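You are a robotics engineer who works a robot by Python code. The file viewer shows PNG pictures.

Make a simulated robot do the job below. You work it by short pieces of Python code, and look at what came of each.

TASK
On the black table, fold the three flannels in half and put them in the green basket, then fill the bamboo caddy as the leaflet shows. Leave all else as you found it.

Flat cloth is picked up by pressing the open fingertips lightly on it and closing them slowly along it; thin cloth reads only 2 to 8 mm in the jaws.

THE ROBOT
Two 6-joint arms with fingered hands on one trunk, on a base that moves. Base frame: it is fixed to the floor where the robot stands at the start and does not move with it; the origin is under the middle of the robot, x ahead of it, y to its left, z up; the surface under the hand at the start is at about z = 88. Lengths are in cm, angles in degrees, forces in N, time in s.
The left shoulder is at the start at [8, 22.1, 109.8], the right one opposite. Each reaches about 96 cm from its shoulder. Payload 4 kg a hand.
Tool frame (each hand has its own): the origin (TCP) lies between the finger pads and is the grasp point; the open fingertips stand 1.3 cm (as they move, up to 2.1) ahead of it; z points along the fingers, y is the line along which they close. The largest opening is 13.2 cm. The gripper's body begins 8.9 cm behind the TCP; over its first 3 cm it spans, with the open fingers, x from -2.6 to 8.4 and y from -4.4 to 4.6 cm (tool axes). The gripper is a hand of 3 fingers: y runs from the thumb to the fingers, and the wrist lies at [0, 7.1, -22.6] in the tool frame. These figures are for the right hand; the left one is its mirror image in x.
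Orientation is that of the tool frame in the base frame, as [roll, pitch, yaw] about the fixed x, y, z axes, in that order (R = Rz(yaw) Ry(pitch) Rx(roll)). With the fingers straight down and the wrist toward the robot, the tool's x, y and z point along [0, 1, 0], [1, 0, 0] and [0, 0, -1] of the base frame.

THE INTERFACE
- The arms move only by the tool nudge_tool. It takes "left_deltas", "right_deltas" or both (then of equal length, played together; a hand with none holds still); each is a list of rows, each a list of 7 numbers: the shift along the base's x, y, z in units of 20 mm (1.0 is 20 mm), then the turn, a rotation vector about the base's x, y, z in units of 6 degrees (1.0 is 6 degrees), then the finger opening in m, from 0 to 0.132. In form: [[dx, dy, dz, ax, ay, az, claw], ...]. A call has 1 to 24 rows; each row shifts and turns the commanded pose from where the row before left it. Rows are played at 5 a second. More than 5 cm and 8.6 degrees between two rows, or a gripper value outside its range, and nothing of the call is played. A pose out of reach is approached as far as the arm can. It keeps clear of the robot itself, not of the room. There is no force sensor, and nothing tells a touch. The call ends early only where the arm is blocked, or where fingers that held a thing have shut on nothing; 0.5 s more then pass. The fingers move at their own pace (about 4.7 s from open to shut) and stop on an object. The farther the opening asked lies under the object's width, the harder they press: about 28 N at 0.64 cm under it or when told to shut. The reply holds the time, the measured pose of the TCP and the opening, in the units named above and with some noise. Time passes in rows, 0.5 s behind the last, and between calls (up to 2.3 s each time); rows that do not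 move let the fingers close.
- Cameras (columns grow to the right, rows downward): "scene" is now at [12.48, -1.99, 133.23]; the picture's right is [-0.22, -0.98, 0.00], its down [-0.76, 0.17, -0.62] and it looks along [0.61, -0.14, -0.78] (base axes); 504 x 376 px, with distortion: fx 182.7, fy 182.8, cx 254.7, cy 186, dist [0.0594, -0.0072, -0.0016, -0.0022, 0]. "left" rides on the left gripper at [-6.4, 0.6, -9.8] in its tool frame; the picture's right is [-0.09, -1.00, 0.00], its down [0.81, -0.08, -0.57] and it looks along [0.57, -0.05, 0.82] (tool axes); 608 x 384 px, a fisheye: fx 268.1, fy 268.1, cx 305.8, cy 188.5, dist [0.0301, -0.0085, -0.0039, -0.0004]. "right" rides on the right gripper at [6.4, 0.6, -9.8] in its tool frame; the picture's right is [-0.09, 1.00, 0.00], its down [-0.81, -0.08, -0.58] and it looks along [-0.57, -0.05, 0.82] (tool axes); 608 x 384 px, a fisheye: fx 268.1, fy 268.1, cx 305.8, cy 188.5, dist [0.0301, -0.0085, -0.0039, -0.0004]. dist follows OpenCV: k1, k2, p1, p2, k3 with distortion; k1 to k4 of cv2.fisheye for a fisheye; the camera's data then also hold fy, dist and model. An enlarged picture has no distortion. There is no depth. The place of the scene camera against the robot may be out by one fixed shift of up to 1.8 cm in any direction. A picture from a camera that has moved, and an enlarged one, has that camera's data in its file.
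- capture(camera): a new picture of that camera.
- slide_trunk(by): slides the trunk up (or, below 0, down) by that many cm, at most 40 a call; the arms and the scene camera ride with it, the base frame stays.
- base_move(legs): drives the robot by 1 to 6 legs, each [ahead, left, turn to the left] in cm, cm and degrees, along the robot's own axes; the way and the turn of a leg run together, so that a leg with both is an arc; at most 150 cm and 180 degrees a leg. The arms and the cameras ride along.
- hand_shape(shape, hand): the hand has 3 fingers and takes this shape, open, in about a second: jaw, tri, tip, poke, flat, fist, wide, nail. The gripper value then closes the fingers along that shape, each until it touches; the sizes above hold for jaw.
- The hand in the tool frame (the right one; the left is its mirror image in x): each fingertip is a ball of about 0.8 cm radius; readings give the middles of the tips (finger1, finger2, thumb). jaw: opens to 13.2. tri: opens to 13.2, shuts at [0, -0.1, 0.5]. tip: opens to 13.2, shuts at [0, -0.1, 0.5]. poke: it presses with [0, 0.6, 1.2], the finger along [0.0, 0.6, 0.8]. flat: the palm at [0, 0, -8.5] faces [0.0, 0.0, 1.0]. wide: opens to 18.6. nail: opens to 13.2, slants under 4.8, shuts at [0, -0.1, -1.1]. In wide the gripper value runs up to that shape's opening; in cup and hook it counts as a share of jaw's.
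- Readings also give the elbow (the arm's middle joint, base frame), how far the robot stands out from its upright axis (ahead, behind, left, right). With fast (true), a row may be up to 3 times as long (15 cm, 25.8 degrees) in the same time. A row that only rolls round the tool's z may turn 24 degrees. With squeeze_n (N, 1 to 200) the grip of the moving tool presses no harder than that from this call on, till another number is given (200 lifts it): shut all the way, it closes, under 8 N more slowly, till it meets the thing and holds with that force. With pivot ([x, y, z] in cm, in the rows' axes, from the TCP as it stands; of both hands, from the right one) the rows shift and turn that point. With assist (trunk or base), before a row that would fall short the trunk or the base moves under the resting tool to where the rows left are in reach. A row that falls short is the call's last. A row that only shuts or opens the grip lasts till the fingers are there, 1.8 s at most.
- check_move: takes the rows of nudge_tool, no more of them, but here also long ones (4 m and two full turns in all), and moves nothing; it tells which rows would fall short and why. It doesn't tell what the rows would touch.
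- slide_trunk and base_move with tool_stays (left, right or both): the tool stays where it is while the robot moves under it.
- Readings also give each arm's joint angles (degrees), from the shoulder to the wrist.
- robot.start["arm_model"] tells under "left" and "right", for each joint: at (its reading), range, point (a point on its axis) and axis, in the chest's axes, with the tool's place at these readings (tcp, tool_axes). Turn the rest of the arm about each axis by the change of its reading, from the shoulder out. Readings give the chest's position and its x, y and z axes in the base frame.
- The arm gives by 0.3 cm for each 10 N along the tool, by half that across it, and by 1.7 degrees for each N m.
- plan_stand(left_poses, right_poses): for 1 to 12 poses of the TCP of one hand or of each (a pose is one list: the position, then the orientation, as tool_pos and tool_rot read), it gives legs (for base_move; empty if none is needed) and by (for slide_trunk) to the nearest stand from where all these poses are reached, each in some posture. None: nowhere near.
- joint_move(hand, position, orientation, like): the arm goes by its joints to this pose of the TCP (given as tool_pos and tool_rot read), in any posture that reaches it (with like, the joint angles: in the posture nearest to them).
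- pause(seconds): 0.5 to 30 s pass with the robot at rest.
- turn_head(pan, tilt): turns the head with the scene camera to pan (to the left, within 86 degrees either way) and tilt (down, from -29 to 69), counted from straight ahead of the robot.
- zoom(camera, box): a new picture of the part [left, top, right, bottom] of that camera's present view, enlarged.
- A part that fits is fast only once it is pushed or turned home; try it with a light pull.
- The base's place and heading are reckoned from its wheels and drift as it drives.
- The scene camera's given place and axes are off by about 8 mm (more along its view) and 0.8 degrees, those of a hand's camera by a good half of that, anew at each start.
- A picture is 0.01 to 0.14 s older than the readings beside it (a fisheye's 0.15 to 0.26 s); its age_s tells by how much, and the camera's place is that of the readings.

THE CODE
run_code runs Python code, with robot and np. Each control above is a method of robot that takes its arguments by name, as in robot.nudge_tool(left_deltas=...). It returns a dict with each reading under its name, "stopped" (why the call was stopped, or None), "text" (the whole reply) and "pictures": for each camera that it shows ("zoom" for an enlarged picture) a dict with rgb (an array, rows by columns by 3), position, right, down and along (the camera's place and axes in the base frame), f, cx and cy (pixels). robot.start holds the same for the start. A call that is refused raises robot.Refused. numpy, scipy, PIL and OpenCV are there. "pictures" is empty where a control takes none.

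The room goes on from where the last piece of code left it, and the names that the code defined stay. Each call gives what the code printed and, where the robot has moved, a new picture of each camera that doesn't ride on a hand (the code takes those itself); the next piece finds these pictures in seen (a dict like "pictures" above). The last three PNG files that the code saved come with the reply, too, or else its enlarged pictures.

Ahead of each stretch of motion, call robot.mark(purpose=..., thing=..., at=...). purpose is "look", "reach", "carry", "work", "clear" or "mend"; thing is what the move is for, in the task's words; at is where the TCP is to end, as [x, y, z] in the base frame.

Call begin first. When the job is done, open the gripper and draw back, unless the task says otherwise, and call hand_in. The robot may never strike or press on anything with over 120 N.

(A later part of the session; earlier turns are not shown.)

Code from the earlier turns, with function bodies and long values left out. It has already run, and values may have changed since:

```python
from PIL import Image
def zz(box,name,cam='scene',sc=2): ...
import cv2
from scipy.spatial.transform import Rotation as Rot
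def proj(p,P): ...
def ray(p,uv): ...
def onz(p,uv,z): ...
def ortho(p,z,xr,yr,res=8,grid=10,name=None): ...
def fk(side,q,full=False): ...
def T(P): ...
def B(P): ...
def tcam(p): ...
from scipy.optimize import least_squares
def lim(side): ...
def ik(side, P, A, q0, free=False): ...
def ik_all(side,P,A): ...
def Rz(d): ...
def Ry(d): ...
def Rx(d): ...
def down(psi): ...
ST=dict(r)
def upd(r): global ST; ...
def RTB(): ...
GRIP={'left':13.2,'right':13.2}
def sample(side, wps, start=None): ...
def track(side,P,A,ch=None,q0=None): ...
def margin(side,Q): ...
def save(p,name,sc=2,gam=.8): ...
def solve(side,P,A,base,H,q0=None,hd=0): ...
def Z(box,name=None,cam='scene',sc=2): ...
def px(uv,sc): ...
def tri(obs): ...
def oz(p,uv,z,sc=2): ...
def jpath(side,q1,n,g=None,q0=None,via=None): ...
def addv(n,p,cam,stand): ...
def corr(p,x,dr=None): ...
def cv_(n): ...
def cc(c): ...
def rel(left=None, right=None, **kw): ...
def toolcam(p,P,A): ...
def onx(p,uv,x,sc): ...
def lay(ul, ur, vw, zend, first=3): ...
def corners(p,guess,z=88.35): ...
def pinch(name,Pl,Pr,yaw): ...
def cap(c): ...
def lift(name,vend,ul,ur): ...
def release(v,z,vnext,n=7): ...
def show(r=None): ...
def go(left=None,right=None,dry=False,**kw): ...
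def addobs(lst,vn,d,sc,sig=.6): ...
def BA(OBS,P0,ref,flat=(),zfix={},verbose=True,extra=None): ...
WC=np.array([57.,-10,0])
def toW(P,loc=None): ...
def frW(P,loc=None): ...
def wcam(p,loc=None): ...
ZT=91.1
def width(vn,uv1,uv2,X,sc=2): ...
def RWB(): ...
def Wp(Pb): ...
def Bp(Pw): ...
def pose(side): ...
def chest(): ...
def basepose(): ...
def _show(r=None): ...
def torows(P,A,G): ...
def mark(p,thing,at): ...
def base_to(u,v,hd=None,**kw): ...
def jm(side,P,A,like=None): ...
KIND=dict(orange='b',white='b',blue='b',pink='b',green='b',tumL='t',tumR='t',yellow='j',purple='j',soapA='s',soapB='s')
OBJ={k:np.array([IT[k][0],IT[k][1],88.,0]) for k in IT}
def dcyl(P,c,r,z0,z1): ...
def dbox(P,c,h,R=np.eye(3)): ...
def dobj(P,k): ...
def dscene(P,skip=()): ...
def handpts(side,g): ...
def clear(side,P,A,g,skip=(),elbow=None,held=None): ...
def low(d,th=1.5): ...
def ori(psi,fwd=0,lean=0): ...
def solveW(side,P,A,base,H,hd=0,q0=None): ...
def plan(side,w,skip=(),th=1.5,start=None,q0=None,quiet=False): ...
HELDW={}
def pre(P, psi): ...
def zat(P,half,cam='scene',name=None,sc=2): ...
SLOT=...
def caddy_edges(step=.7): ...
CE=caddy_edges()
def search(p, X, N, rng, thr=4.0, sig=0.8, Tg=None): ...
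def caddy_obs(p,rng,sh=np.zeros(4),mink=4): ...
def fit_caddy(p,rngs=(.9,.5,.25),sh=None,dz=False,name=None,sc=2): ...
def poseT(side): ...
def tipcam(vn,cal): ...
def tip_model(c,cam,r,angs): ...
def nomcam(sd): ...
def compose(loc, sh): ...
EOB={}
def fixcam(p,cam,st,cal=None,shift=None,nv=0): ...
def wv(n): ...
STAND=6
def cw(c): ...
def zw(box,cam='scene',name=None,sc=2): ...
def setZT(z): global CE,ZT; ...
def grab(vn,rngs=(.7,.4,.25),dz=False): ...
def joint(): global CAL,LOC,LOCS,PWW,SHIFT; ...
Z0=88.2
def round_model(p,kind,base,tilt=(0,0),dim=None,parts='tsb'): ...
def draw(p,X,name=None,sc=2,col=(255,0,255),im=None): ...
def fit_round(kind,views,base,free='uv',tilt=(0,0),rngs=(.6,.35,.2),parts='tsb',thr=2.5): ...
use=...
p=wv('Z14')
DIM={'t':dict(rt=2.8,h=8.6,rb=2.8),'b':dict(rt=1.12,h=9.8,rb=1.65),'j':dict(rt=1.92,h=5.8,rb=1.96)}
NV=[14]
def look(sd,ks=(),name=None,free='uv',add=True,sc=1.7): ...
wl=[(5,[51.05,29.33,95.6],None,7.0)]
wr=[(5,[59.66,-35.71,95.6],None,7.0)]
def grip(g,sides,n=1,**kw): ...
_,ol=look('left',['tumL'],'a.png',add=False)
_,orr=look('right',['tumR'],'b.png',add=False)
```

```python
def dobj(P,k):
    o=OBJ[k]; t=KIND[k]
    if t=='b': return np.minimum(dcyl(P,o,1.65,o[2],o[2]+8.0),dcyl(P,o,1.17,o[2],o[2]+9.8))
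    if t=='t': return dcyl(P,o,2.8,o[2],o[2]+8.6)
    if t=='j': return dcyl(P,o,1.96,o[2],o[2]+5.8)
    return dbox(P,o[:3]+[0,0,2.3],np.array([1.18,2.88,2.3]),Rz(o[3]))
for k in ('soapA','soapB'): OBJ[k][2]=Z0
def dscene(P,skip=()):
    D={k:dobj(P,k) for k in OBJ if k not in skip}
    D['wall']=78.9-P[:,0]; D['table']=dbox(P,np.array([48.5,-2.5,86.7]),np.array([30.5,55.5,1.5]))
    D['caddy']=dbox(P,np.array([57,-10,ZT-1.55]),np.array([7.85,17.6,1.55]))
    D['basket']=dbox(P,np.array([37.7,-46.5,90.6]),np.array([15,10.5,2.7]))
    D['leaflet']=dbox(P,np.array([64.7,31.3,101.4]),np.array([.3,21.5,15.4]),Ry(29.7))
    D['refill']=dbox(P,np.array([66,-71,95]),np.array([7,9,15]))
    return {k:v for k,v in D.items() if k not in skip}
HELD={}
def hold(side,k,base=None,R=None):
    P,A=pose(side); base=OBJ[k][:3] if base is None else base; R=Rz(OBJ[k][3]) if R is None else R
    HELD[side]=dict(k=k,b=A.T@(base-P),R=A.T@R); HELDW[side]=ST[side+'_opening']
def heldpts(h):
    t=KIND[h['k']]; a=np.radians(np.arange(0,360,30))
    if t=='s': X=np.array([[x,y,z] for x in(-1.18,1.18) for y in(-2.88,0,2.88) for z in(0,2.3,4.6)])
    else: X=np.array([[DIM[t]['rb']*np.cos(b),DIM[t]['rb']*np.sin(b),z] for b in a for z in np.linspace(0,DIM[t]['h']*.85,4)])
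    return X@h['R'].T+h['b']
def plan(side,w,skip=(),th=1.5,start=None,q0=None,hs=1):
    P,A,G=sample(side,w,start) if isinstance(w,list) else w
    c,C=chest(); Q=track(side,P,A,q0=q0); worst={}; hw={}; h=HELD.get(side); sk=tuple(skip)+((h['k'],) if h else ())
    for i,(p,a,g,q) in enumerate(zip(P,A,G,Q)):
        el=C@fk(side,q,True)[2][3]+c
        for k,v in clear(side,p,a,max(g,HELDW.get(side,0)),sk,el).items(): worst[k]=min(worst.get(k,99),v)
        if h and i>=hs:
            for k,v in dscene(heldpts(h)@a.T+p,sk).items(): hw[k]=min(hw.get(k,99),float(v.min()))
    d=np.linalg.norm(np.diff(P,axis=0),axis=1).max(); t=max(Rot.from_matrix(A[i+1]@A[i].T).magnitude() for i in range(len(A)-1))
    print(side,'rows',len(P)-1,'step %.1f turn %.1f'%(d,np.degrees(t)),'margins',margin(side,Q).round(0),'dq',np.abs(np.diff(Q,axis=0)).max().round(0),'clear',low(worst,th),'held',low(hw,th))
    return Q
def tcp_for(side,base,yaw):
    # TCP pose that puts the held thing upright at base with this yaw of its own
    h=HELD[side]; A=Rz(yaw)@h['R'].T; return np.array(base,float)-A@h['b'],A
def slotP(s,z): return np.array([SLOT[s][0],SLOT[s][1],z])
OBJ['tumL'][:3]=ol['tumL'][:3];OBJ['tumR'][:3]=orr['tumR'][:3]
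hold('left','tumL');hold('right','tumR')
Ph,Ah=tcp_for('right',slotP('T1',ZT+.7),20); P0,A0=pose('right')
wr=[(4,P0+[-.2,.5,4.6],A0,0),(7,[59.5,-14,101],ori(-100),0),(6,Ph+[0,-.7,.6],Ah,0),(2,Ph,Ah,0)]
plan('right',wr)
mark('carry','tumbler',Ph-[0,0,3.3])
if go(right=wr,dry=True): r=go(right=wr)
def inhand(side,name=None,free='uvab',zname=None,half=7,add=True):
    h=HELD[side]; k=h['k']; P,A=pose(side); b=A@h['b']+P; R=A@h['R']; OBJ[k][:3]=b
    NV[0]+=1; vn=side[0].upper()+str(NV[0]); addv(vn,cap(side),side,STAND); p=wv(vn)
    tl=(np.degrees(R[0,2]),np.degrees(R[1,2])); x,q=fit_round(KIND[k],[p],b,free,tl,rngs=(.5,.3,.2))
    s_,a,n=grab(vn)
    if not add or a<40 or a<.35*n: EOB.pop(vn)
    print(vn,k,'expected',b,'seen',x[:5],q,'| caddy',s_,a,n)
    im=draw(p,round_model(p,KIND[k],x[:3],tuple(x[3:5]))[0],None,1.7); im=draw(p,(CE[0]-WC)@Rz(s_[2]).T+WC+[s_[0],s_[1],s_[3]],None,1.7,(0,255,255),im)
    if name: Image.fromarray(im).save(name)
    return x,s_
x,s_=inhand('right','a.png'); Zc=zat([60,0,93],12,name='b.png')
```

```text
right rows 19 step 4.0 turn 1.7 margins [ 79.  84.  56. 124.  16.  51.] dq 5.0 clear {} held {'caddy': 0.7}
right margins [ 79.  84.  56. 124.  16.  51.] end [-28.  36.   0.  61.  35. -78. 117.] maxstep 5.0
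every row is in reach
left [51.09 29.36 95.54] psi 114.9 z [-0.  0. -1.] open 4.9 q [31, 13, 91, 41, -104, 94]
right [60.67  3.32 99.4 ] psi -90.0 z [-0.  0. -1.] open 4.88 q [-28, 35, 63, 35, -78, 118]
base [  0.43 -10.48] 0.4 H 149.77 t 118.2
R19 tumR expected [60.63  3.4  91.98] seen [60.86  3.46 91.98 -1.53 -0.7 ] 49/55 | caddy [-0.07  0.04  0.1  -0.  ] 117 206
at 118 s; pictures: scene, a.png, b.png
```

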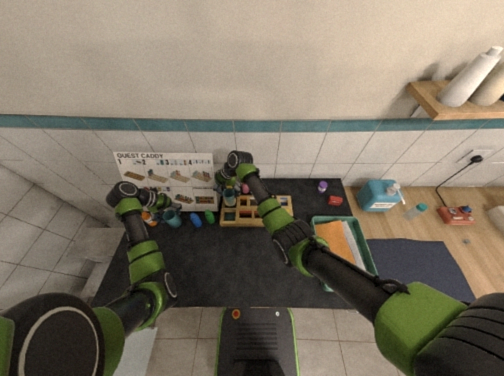

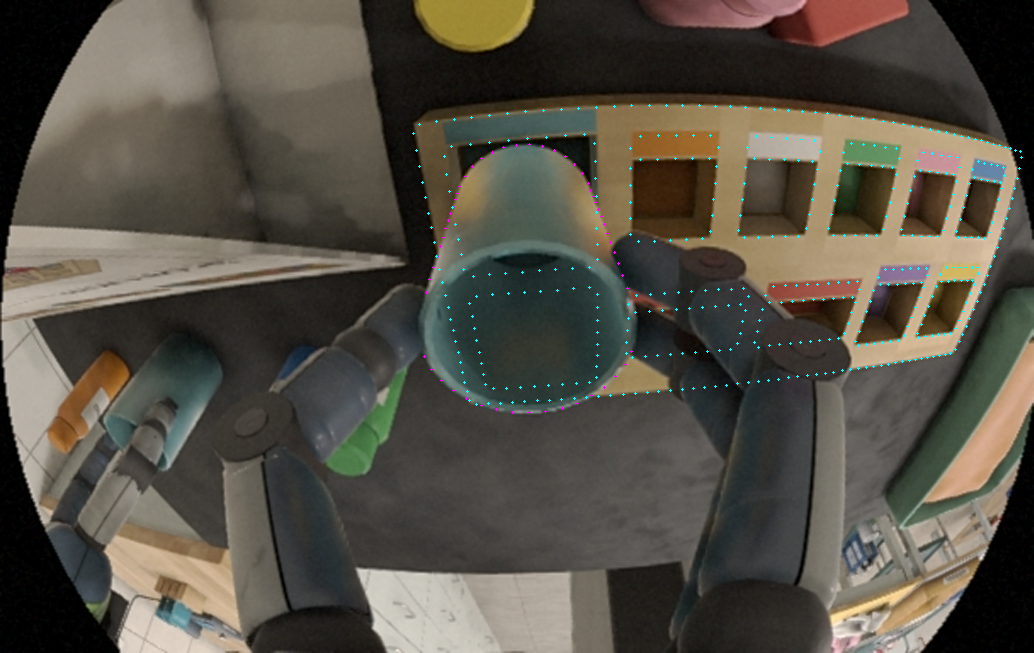

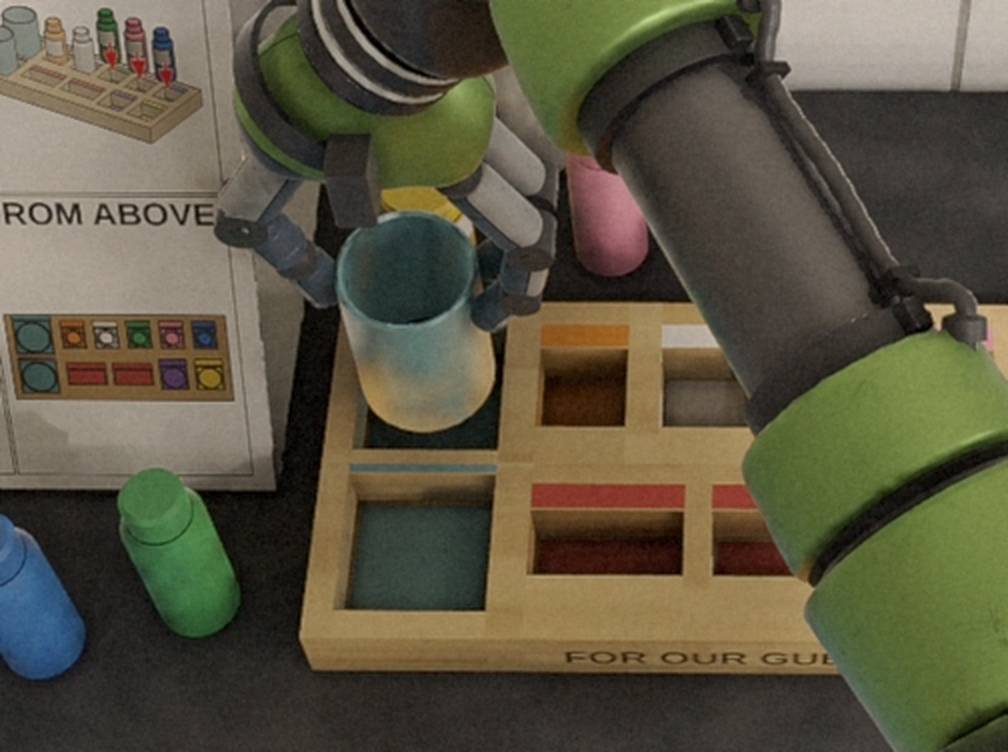

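```python
def cross(side,Zc,x,s_,name=None):
    k=HELD[side]['k']; s2,a,n=fit_caddy(Zc,(.4,.25)); x2,q=fit_round(KIND[k],[Zc],x[:3],'uv',tuple(x[3:5]),rngs=(.4,.25),parts='sb')
    print('scene: thing',x2[:3],q,'caddy',s2,a,n)
    if name:
        im=draw(Zc,round_model(Zc,KIND[k],x2[:3],tuple(x2[3:5]))[0]); draw(Zc,(CE[0]-WC)@Rz(s2[2]).T+WC+[s2[0],s2[1],0],name,2,(0,255,255),im)
    return x2,s2
def slotat(s,sh): return (slotP(s,0)-WC)@Rz(sh[2]).T+WC+[sh[0],sh[1],0]
x2,s2=cross('right',Zc,x,s_,'b.png')
print('off hand',x[:2]-slotat('T1',s_)[:2],'off scene',x2[:2]-slotat('T1',s2)[:2])
Zh=zat(x[:3]+[2.8,0,0],6,'right'); draw(Zh,np.r_[round_model(Zh,'t',x[:3],tuple(x[3:5]))[0],(CE[0]-WC)@Rz(s_[2]).T+WC+[s_[0],s_[1],0]],'a.png');
```

```text
scene: thing [60.62  3.24 91.98] 36/37 caddy [-0.05 -0.14 -0.03 -0.  ] 138 178
off hand [ 0.3  -0.02] off scene [ 0.02 -0.04]
at 118 s; pictures: b.png, a.png
```

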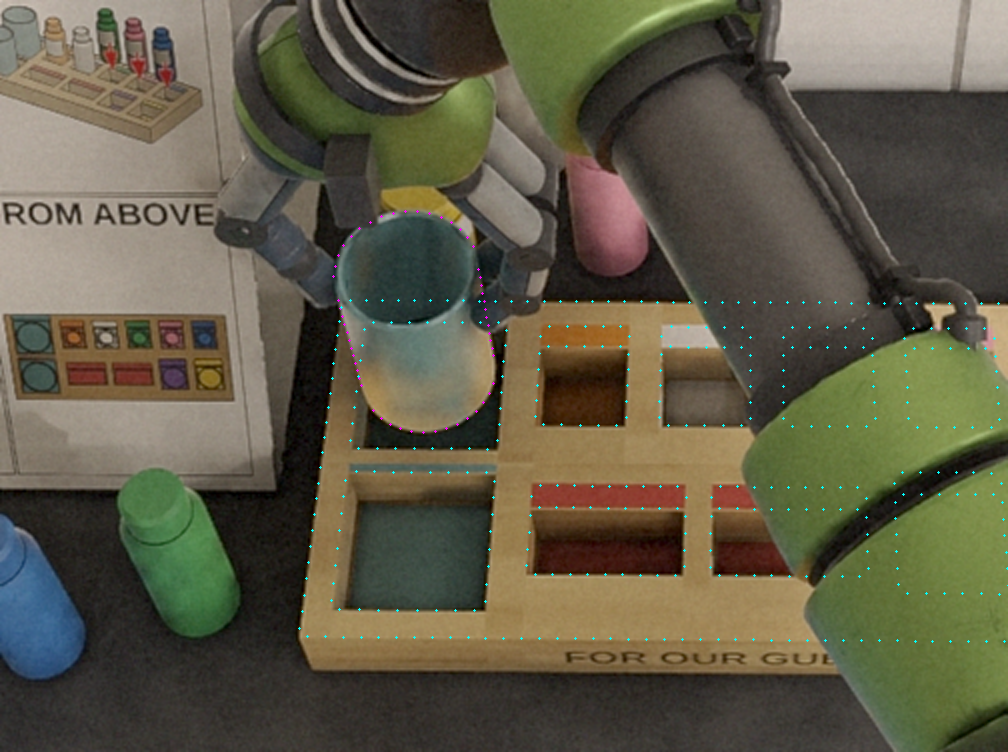

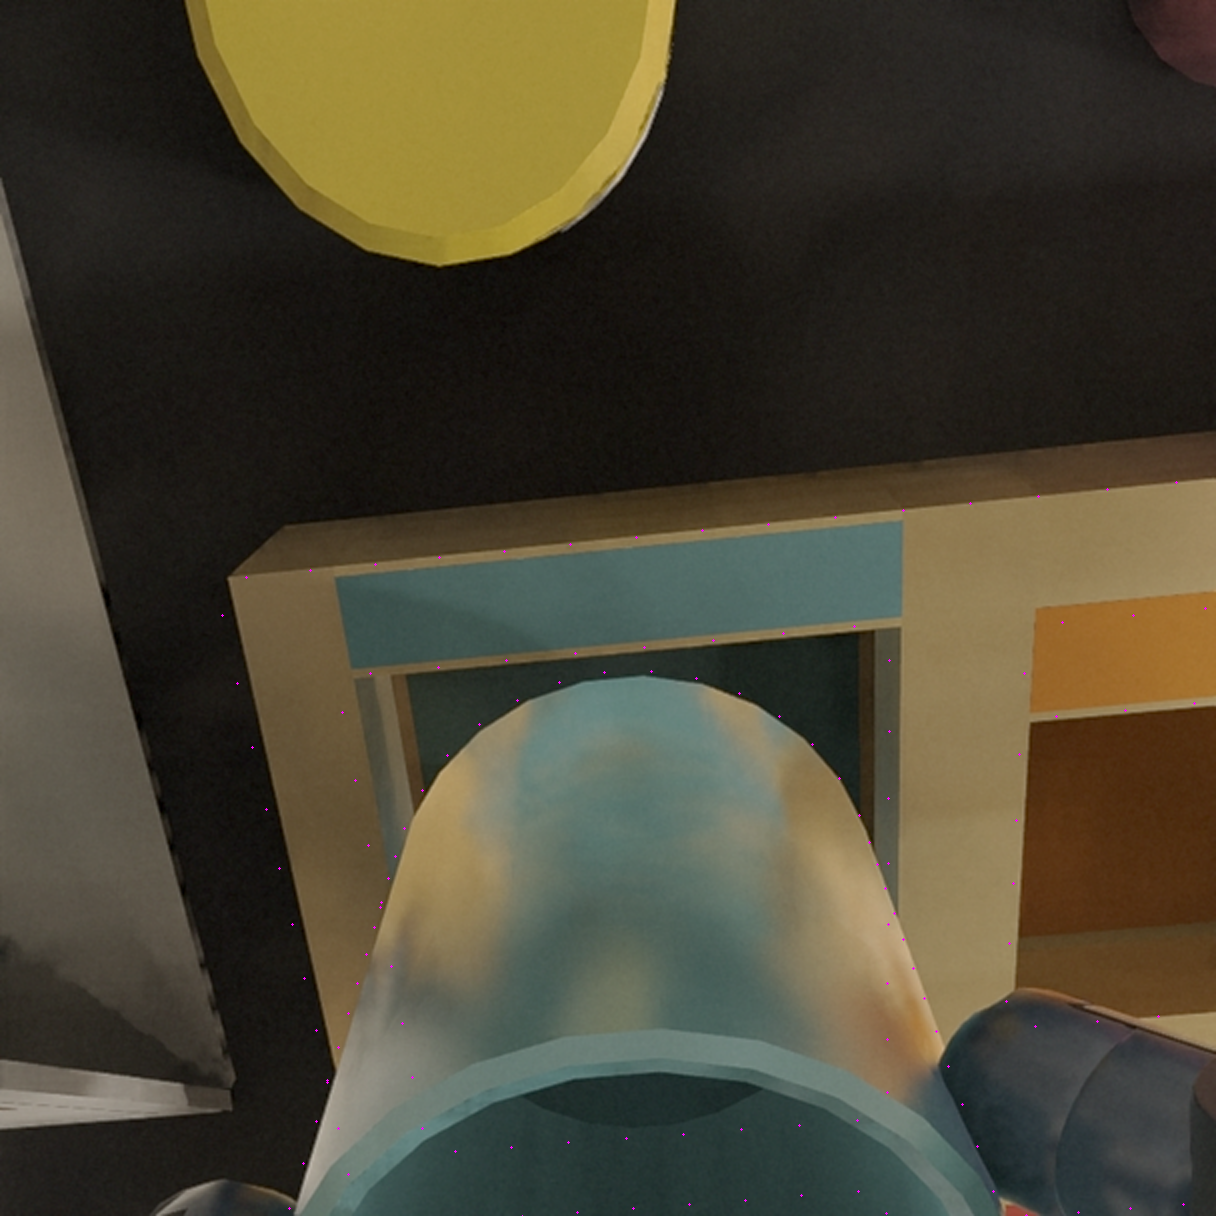

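```python
SLOT={k:(u-.03,v,du-.05,dv-.04) for k,(u,v,du,dv) in SLOT.items()}
def caddy_edges(step=.7):
    E=[]
    def seg(a,b,n,tag):
        a=np.array(a);b=np.array(b);L=np.linalg.norm(b-a);k=max(int(L/step),1)
        for f in (np.arange(k)+.5)/k:
            if min(f,1-f)*L>.25: E.append(([*(a+(b-a)*f),ZT],[*n,0],tag))
    u0,u1,v0,v1=49.17,64.83,-27.62,7.62
    seg((u0,v0),(u0,v1),(-1,0),'o');seg((u1,v0),(u1,v1),(1,0),'o');seg((u0,v0),(u1,v0),(0,-1),'o');seg((u0,v1),(u1,v1),(0,1),'o')
    for k,(u,v,du,dv) in SLOT.items():
        a,b,c,d=u-du/2,u+du/2,v-dv/2,v+dv/2; a0,b0,c0,d0=a+.005,b+.055,c-.02,d+.02
        seg((a0,c0),(a0,d0),(1,0),'h');seg((b0,c0),(b0,d0),(-1,0),'s');seg((a0,c0),(b0,c0),(0,1),'h');seg((a0,d0),(b0,d0),(0,-1),'h')
        if k not in('T1','T2'):
            seg((b0+1,c0),(b0+1,d0),(1,0),'s');seg((b0,c0),(b0+1,c0),(0,1),'s');seg((b0,d0),(b0+1,d0),(0,1),'s')
    return np.array([e[0] for e in E]),np.array([e[1] for e in E],float),np.array([e[2] for e in E])
ZFL=88.6
def lower(side,d,zb=None,name='a.png'):
    h=HELD[side]; P,A=pose(side); b=A@h['b']+P; zb=ZFL+.1 if zb is None else zb
    P1=P+[d[0],d[1],0]
    w=[(2,P1+[0,0,(ZT+.35)-b[2]],None,0),(3,P1+[0,0,(ZT-.7)-b[2]],None,0),(4,P1+[0,0,zb-b[2]],None,0)]
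    r=go(**{side:w}); print('z error',round(pose(side)[0][2]-w[-1][1][2],2)); return r
r=lower('right',(-.15,.02))
x,s_=inhand('right','a.png',add=False); Zc=zat([60,0,93],12,name='b.png')
```

```text
left [51.08 29.36 95.54] psi 114.9 z [-0.  0. -1.] open 4.9 q [31, 13, 91, 41, -104, 94]
right [60.58  3.34 96.35] psi -90.0 z [-0.  0. -1.] open 4.88 q [-28, 35, 58, 36, -74, 115]
base [  0.43 -10.48] 0.4 H 149.78 t 120.4
z error 0.23
R20 tumR expected [60.55  3.43 88.93] seen [60.72  3.5  88.93 -1.21 -0.56] 43/54 | caddy [ 0.13  0.18  0.01 -0.  ] 105 203
at 120 s; pictures: scene, a.png, b.png
```

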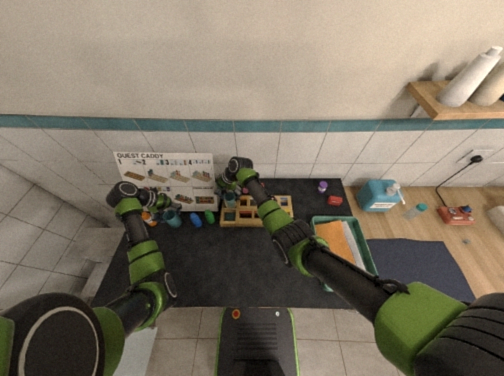

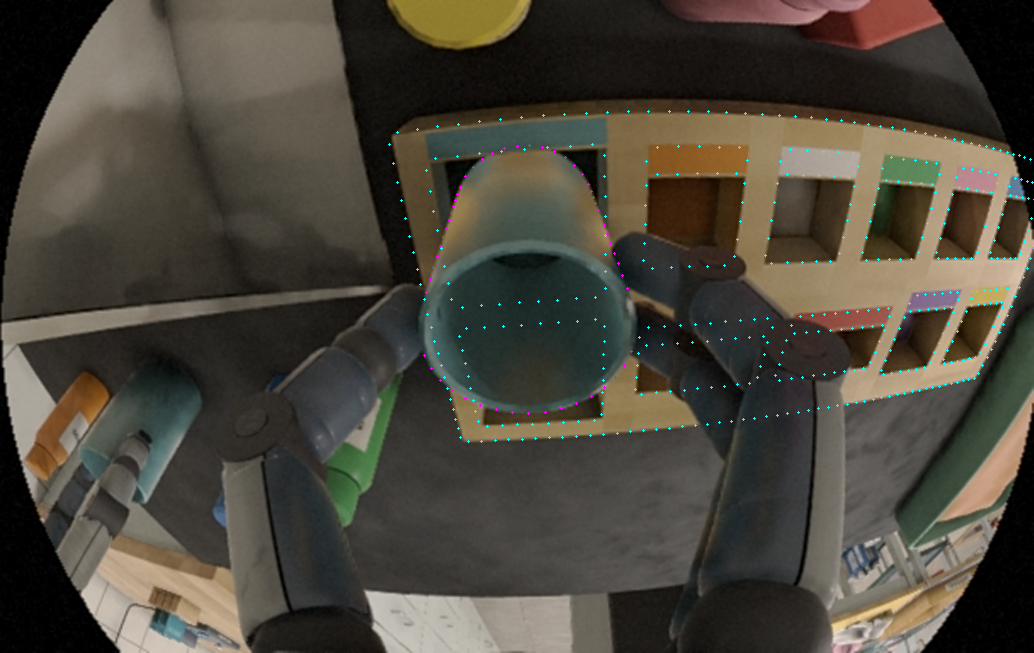

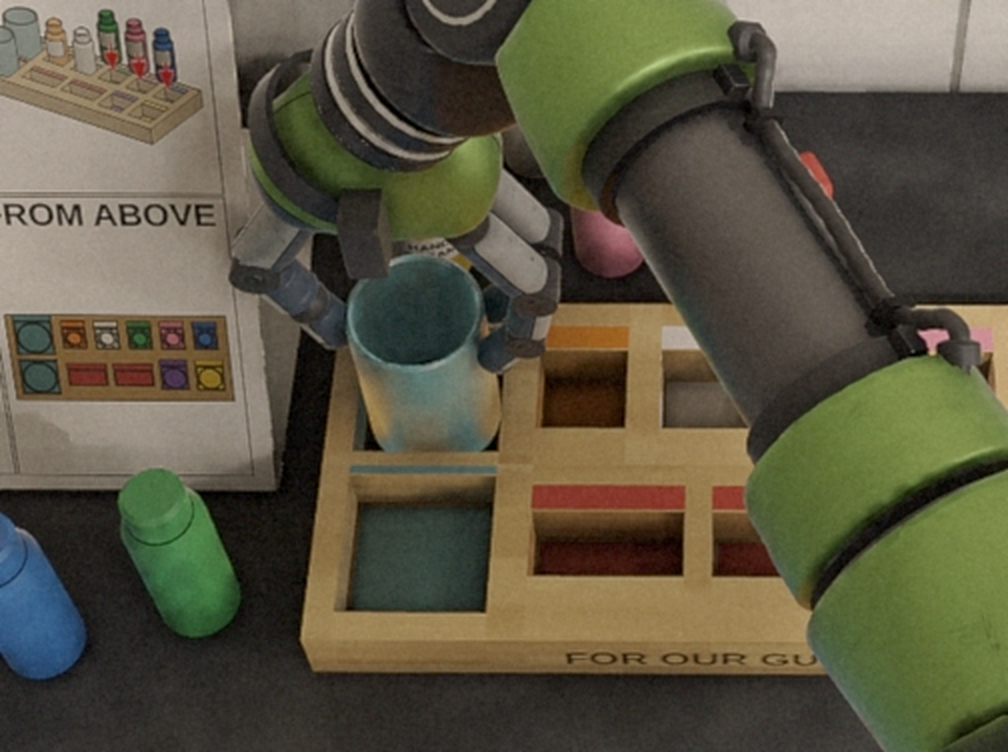

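```python
ZFL=88.95
def placed(side,slot,yaw=0):
    k=HELD.pop(side)['k']; HELDW.pop(side); OBJ[k][:]=[SLOT[slot][0],SLOT[slot][1],ZFL,yaw]; GRIP[side]=ST[side+'_opening']; return k
placed('right','T1')
P0,A0=pose('right')
wr=[(1,P0,A0,5.6),(3,P0,A0,6.6),(3,P0+[0,0,4.5],A0,6.6),(5,[56,-12,102.5],ori(-95),6),(7,[50,-33,102],ori(-110),4.2),(4,None,None,4.2)]
Ph,Ah=tcp_for('left',slotP('T2',ZT+.7),-22); L0_,AL0=pose('left')
wl=[(4,L0_,AL0,0),(3,L0_+[-1.2,-.3,2],AL0,0),(4,[43.5,22,98.6],ori(115),0),(5,[44.5,9,100],ori(105),0),(5,Ph+[-.7,0,.5],Ah,0),(2,Ph,Ah,0)]
plan('right',wr,skip=['tumR']);plan('left',wl,hs=7)
go(left=wl,right=wr,dry=True)
```

```text
right rows 23 step 4.2 turn 2.1 margins [ 79.  71.  36. 123.  10.  51.] dq 8.0 clear {} held {}
left rows 23 step 3.0 turn 2.4 margins [ 76.  62.  29. 122.   6.  60.] dq 5.0 clear {} held {'caddy': 0.7}
left margins [ 76.  62.  29. 122.   6.  60.] end [  -2.   11.    0.   99.   41. -102.  107.] maxstep 5.0
right margins [ 79.  71.  36. 123.  10.  51.] end [  11.    5.    0.  111.   41. -104.  114.] maxstep 8.0
every row is in reach
at 120 s; pictures: scene
```

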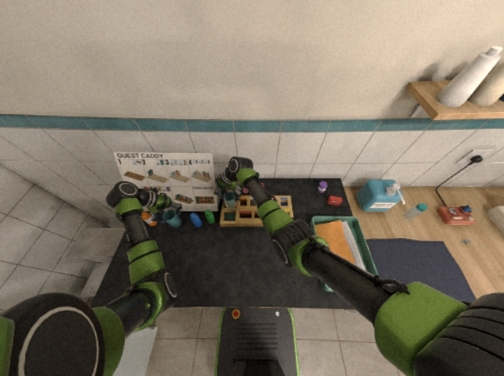

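```python
mark('carry','tumbler',Ph-[0,0,3.1])
r=go(left=wl,right=wr)
def hover_check(side,slot,half=5):
    x,s_=inhand(side,'c.png'); Zc=zat(slotP(slot,94),11)
    x2,s2=cross(side,Zc,x,s_,'b.png')
    k=HELD[side]['k']; p=wv(side[0].upper()+str(NV[0])); d=p['position']-x[:3]; d[2]=0; d/=np.linalg.norm(d)
    Zh=zat(x[:3]+d*DIM[KIND[k]]['rb']*.6,half,side)
    x3,q=fit_round(KIND[k],[Zh],x[:3],'uv',tuple(x[3:5]),rngs=(.3,.15),parts='sb',thr=1.2)
    u,v,du,dv=SLOT[slot]; t=np.linspace(-1,1,25)
    rect=np.array([[u+a*du/2,v+b*dv/2,ZT] for s in t for a,b in((s,1),(s,-1),(1,s),(-1,s))])
    s3,a,n=fit_caddy(Zh,(.3,.15),sh=s_); rect=(rect-WC)@Rz(s3[2]).T+WC+[s3[0],s3[1],0]
    sc=1.5; im=draw(Zh,round_model(Zh,KIND[k],x3[:3],tuple(x3[3:5]))[0],None,sc); draw(Zh,rect,'a.png',sc,(0,255,255),im)
    o1,o2,o3=x[:2]-slotat(slot,s_)[:2],x2[:2]-slotat(slot,s2)[:2],x3[:2]-slotat(slot,s3)[:2]
    print('off hand',o1,'scene',o2,'handzoom',o3,q,a,n); return o1,o2,o3
o=hover_check('left','T2',6)
```

```text
left [53.42  3.3  99.41] psi 92.9 z [ 0.  0. -1.] open 4.9 q [-2, 11, 99, 41, -102, 107]
right [ 49.99 -33.1  101.81] psi -110.1 z [ 0.  0. -1.] open 4.23 q [11, 5, 112, 41, -104, 114]
base [  0.43 -10.48] 0.4 H 149.77 t 127.1
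L21 tumL expected [53.43  3.26 92.06] seen [53.51  3.19 92.06 -1.07  0.24] 50/54 | caddy [-0.14 -0.23  0.29 -0.  ] 121 222
scene: thing [53.36  3.23 92.06] 28/31 caddy [-0.13 -0.18  0.12 -0.  ] 149 199
off hand [0.35 0.01] scene [ 0.14 -0.01] handzoom [0.3  0.03] 37/37 33 36
at 127 s; pictures: scene, c.png, b.png, a.png
```

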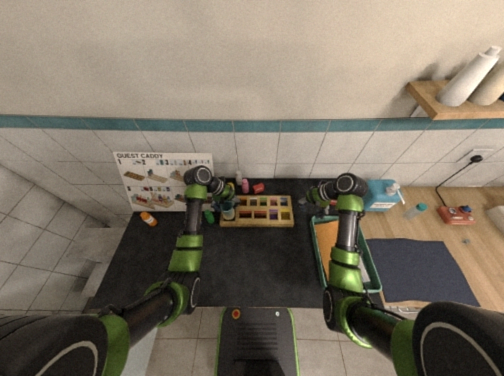

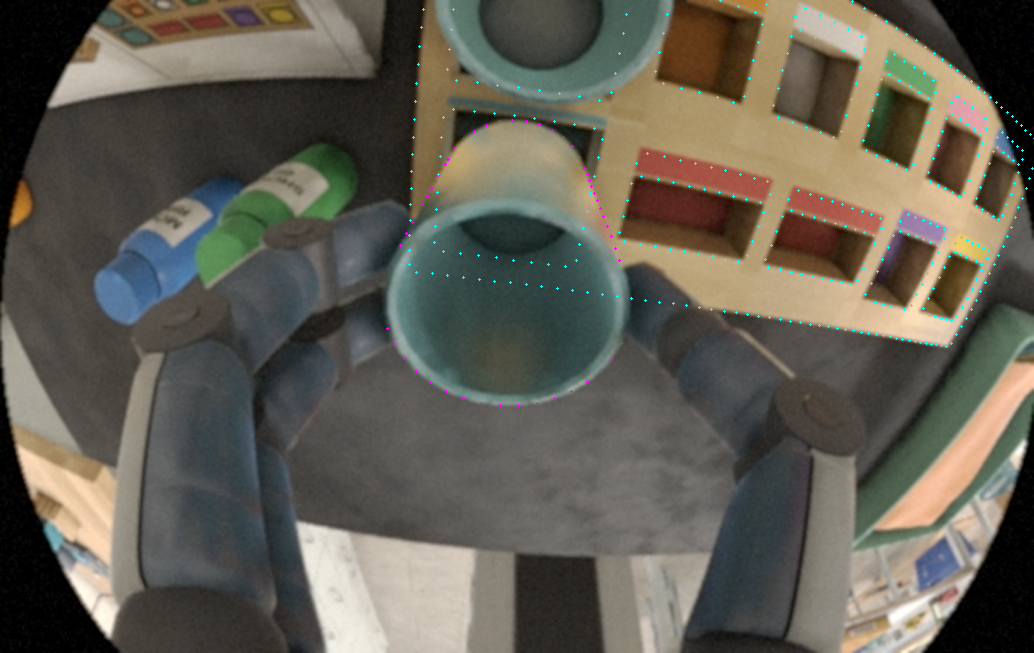

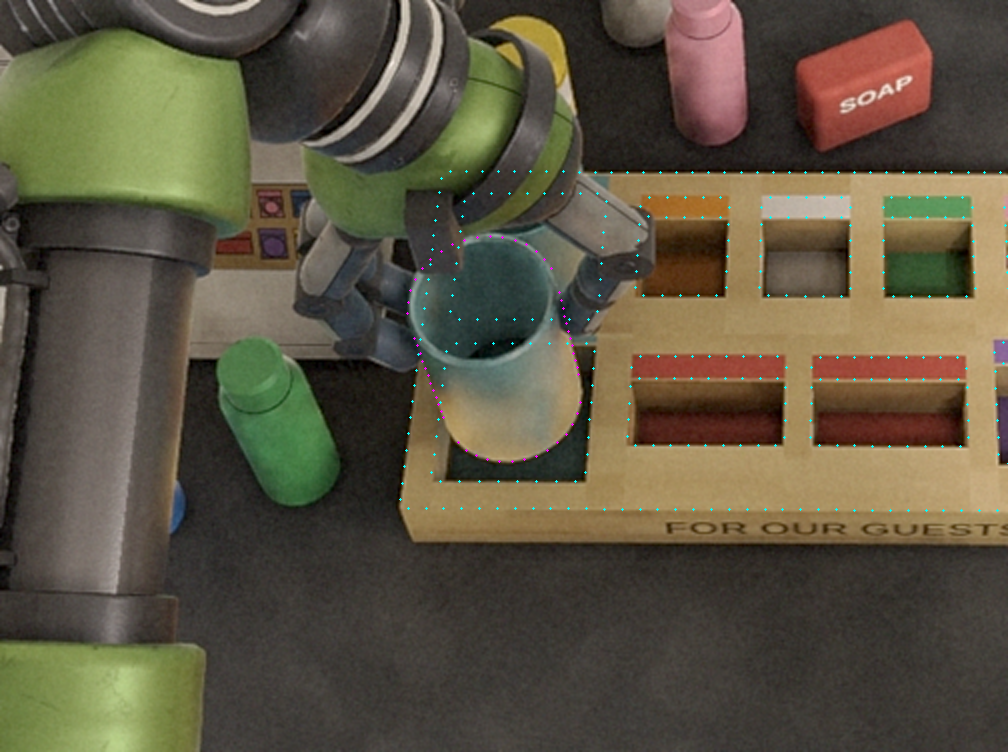

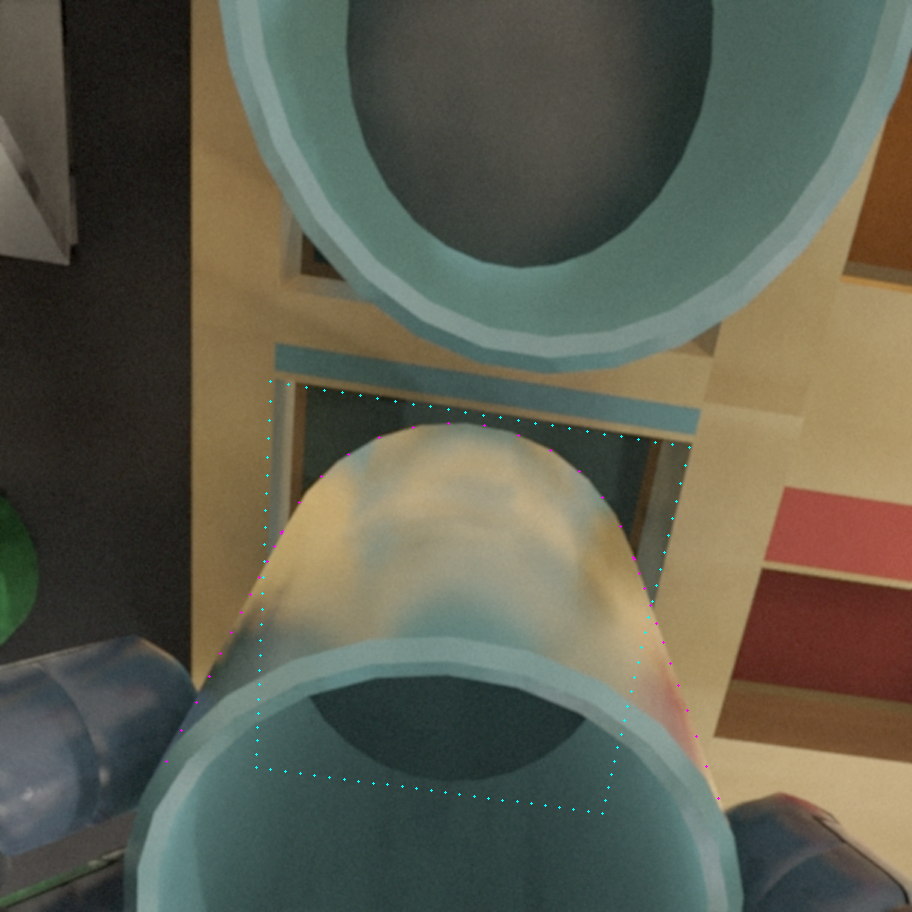

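```python
def unwrap(k,vns,r=1.65,h=8.2):
    ims=[]
    for vn in vns:
        p=wv(vn) if isinstance(vn,str) else vn; az=np.radians(np.arange(-180,180,.4)); zs=np.arange(h,0,-.08); Aa,Zz=np.meshgrid(az,zs)
        N=np.stack([np.cos(Aa),np.sin(Aa),0*Aa],-1); X=OBJ[k][:3]+r*N+Zz[...,None]*[0,0,1.]
        uv=proj(p,X.reshape(-1,3)).reshape(Aa.shape+(2,)).astype(np.float32); im=cv2.remap(p['rgb'],uv[...,0],uv[...,1],cv2.INTER_LINEAR)
        im[((p['position']-X)*N).sum(-1)<0]=0; ims.append(im)
    im=np.max(ims,0) if False else np.concatenate(ims); im=(255*(im/255.)**.7).astype(np.uint8)
    for a in range(-150,180,30): cv2.line(im,(int((a+180)/.4),0),(int((a+180)/.4),8),(255,255,0),1); cv2.putText(im,str(a),(int((a+180)/.4)-10,20),0,.4,(255,255,0),1)
    return im
Zbg=zat([51,15.5,93],7,'left')
Image.fromarray(np.concatenate([unwrap('blue',['L14',Zbg]),unwrap('green',['L14','L15',Zbg]),unwrap('orange',['Z1a','L17'])])).save('b.png')
Image.fromarray(np.concatenate([unwrap('pink',['R16','Z12a']),unwrap('white',['Z1b','Z14','R16']),unwrap('yellow',['Z1b'],1.96,6),unwrap('purple',['Z12c'],1.96,6)])).save('c.png')
r=lower('left',(-.25,-.01),ZFL+.05)
x,s_=inhand('left','a.png',add=False)
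```

```text
left [53.19  3.28 96.36] psi 92.9 z [ 0.  0. -1.] open 4.9 q [-2, 10, 96, 40, -99, 103]
right [ 49.98 -33.08 101.79] psi -110.1 z [ 0.  0. -1.] open 4.23 q [11, 5, 112, 41, -104, 114]
base [  0.43 -10.48] 0.4 H 149.77 t 129.3
z error 0.01
L22 tumL expected [53.2   3.24 89.01] seen [53.31  3.19 89.01 -1.34  0.28] 51/54 | caddy [-0.08 -0.12  0.5  -0.  ] 79 183
at 129 s; pictures: scene, b.png, c.png, a.png
```

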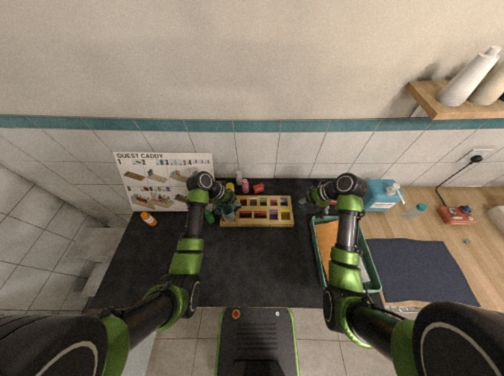

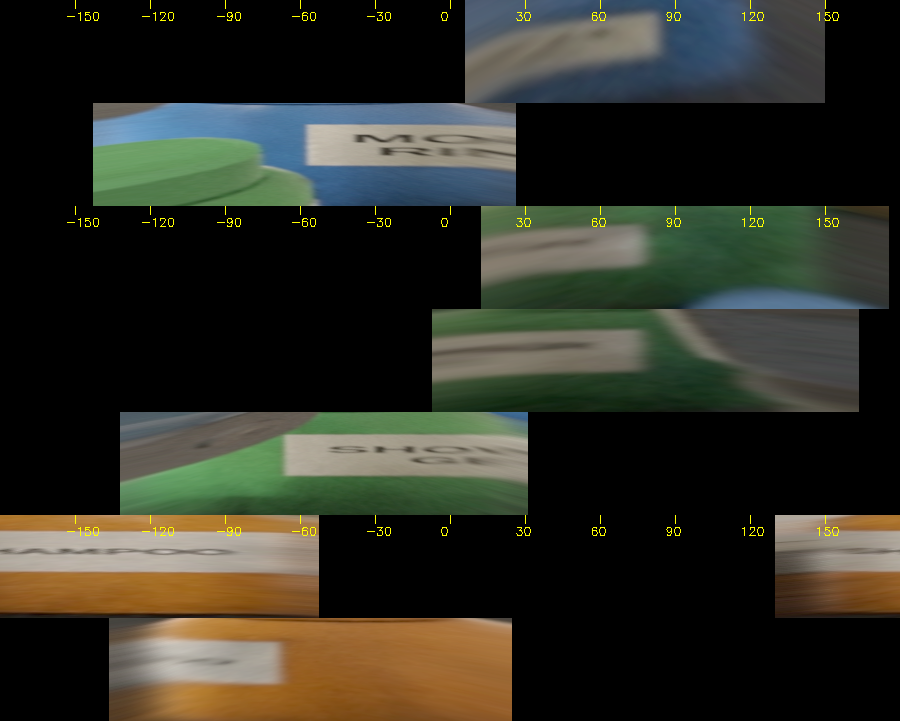

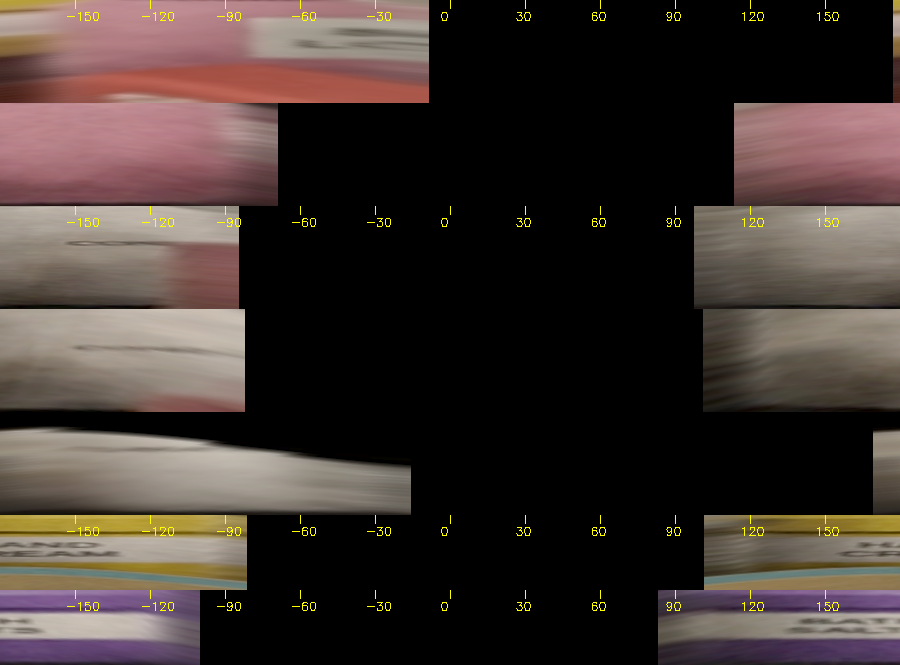

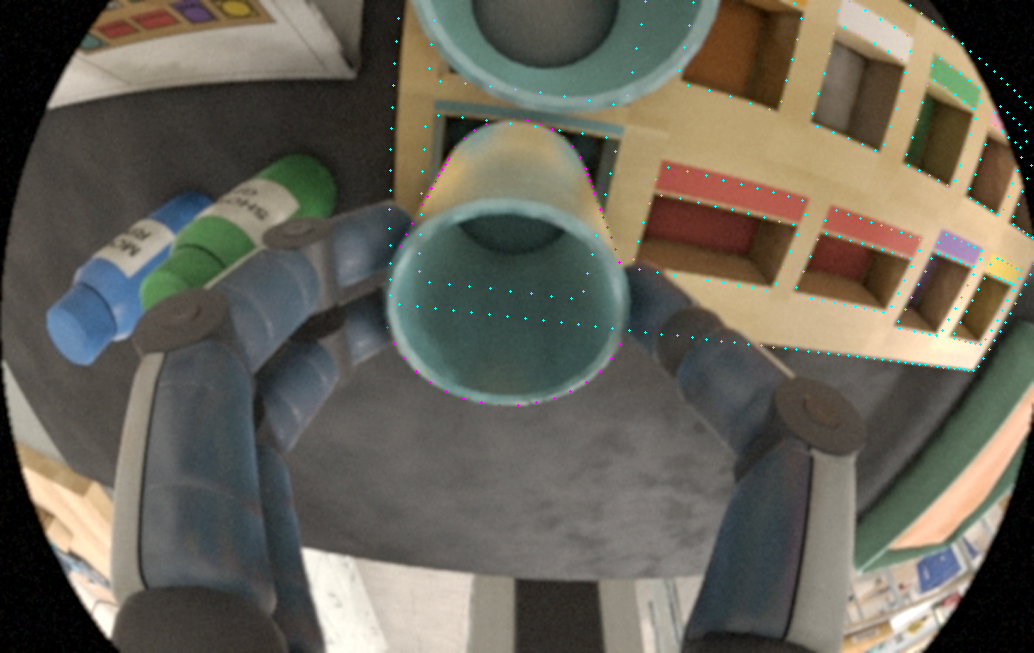

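```python
for k,a in dict(orange=42,blue=-166.5,green=-174,pink=171,white=85,yellow=10,purple=-8).items(): OBJ[k][3]=a
placed('left','T2')
P0,A0=pose('left')
Po=np.array([50.8,40.2,100.6])
wl=[(1,P0,A0,5.6),(3,P0,A0,6.6),(3,P0+[0,0,4.6],A0,6.6),(6,[52,22,101.6],ori(120),5),(6,Po,ori(142),4.2)]
plan('left',wl,skip=['tumL'])
mark('reach','orange bottle',Po-[0,0,3])
if go(left=wl,dry=True): r=go(left=wl)
for vn in list(EOB): grab(vn)
joint()
_,ol=look('left',['orange'],'a.png',add=False)
```

```text
left rows 19 step 4.1 turn 4.5 margins [ 66.  75.  42. 123.  11.  59.] dq 5.0 clear {} held {}
left margins [ 66.  75.  42. 123.  11.  59.] end [ 41.  19.   0.  90.  40. -98. 110.] maxstep 5.0
every row is in reach
left [ 50.7   40.29 100.6 ] psi 141.9 z [-0.   -0.01 -1.  ] open 4.14 q [42, 19, 90, 40, -99, 110]
right [ 49.98 -32.96 101.84] psi -110.1 z [-0. -0. -1.] open 4.23 q [11, 5, 112, 41, -104, 114]
base [  0.43 -10.48] 0.4 H 149.77 t 134.9
scene [ 0.45 -0.41 -0.13  0.06 -0.37  0.31] +- [0.16 0.38 0.54 0.08 0.1  0.1 ]
left [ 0.41  0.28  0.65  0.06 -0.48 -0.01] +- [0.03 0.05 0.08 0.18 0.12 0.1 ]
right [-0.02 -0.29 -0.84 -0.37 -0.64 -0.31] +- [0.03 0.04 0.07 0.1  0.09 0.09]
shift [ 0.75  0.44 -0.37] ZT 91.33 cloth 88.53 rt 0.8 loc {5: ([57.49, -10.53], -2.41), 6: ([57.0, -10.98], -2.19)} cost 218
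{'L21': [-0.18, -0.12, -0.09, 0.05, -0.05, 0.11], 'R14': [0.14, -0.03, 0.02, 0.03, 0.05, 0.01], 'R16': [0.17, -0.06, -0.02, 0.02, 0.01, 0.04]}
L23 orange [50.98 40.16 88.2   0.    0.  ] 47/55 was [50.59 40.25 88.2 ]
at 135 s; pictures: scene, a.png
```

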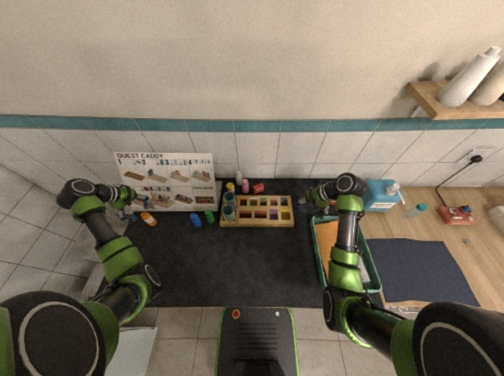

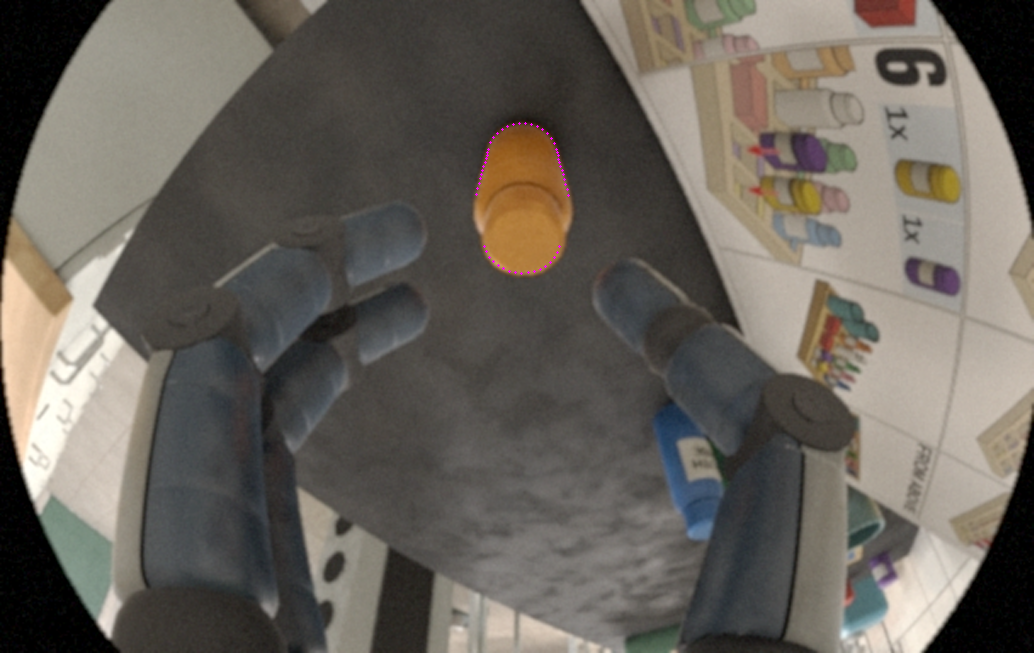

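```python
def pick(side,k,x,z,g,yoff=.12,n=4,A=None):
    OBJ[k][:2]=x[:2]; P,A0=pose(side); A=A0 if A is None else A
    Pt=np.array([x[0],x[1],z-.45])-yoff*A[:,1]-.45*A[:,2]
    w=[(n,Pt,A,g)]; plan(side,w,skip=[k]); r=go(**{side:w})
    if r['ok']: r=grip(0,[side],squeeze_n=10)
    return r
r=pick('left','orange',ol['orange'],97.6,3.6)
_,ol=look('left',['orange'],'a.png',add=False,free='uvab')
```

```text
left rows 4 step 0.8 turn 0.0 margins [ 66.  85.  57. 124.  16.  62.] dq 1.0 clear {} held {}
left [51.17 40.14 97.61] psi 142.0 z [-0.   -0.01 -1.  ] open 3.63 q [41, 18, 86, 40, -95, 107]
right [ 50.1  -32.93 101.84] psi -110.0 z [-0. -0. -1.] open 4.23 q [11, 5, 112, 41, -104, 114]
base [  0.5  -10.55] 0.5 H 149.77 t 136.2
left [51.14 40.13 97.59] psi 142.0 z [-0.   -0.01 -1.  ] open 1.79 q [41, 18, 86, 40, -95, 107]
right [ 50.1  -32.93 101.85] psi -110.0 z [-0. -0. -1.] open 4.23 q [11, 5, 112, 41, -104, 114]
base [  0.5  -10.55] 0.5 H 149.77 t 138.1
[[[-1.15, 1.52, 0.49], [1.17, 1.62, 0.56], [-0.07, -1.79, 0.44]]]
L24 orange [51.19 40.19 88.2  -1.14 -0.54] 51/52 was [50.98 40.16 88.2 ]
at 138 s; pictures: scene, a.png
```

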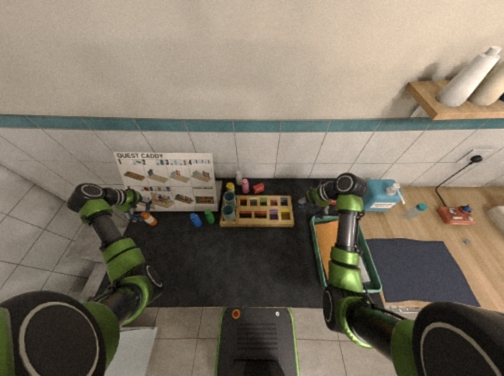

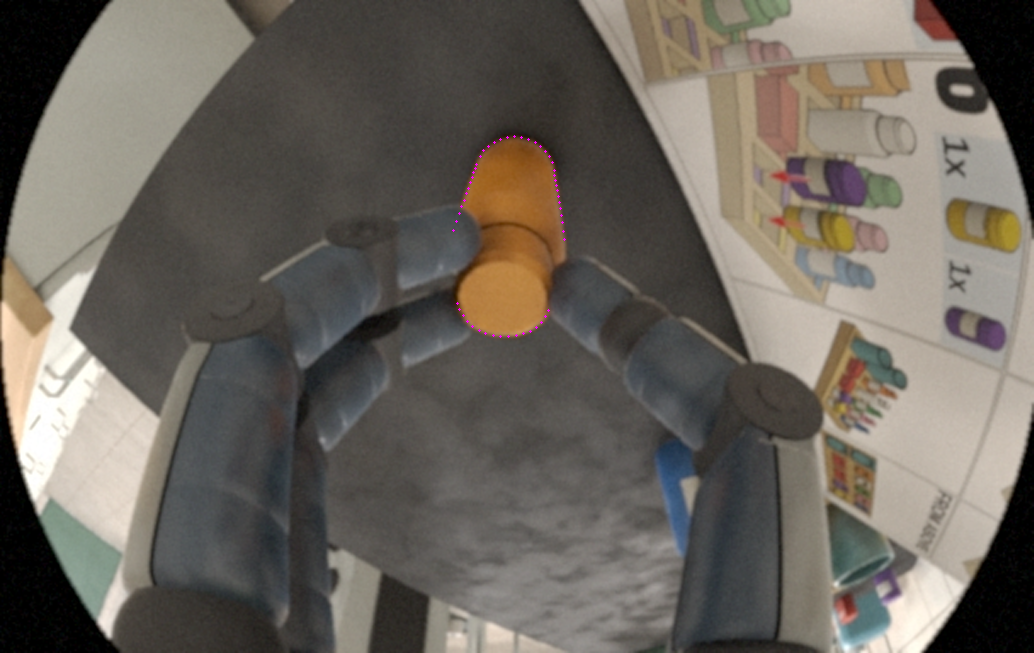

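```python
OBJ['orange'][:2]=[51.06,40.15]; hold('left','orange')
Ph,Ah=tcp_for('left',slotP('orange',ZT+.7),0); P0,A0=pose('left')
wl=[(3,P0+[-.5,-.4,2],A0,0),(6,[44.5,21,100.3],ori(125),0),(6,[46,1,101.8],ori(108),0),(4,[54,-4,102],Ah,0),(3,Ph+[-.5,-.1,.3],Ah,0),(2,Ph,Ah,0)]
plan('left',wl,hs=3)
mark('carry','orange bottle',Ph-[0,0,3.1])
if go(left=wl,dry=True):
    r=go(left=wl); o=hover_check('left','orange',4.5)
```

```text
left rows 24 step 4.2 turn 2.8 margins [ 66.  62.  27. 123.  11.  47.] dq 6.0 clear {} held {'caddy': 0.7}
left margins [ 66.  62.  27. 123.  11.  47.] end [ -9.  23.   0.  85.  38. -93. 116.] maxstep 6.0
every row is in reach
left [ 60.64  -3.2  101.46] psi 100.2 z [ 0. -0. -1.] open 1.82 q [-9, 22, 87, 38, -93, 116]
right [ 50.1  -33.03 101.82] psi -110.0 z [ 0.  0. -1.] open 4.23 q [11, 5, 112, 41, -104, 114]
base [  0.5  -10.55] 0.5 H 149.77 t 144.1
L25 orange expected [60.66 -3.12 92.07] seen [60.7  -3.26 92.07 -0.88  0.17] 41/50 | caddy [-0.21 -0.12  0.17 -0.  ] 90 188
scene: thing [60.64 -3.29 92.07] 25/35 caddy [-0.03 -0.22  0.04 -0.  ] 202 280
off hand [ 0.31 -0.1 ] scene [ 0.06 -0.02] handzoom [ 0.29 -0.05] 29/37 24 25
at 144 s; pictures: scene, c.png, b.png, a.png
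```

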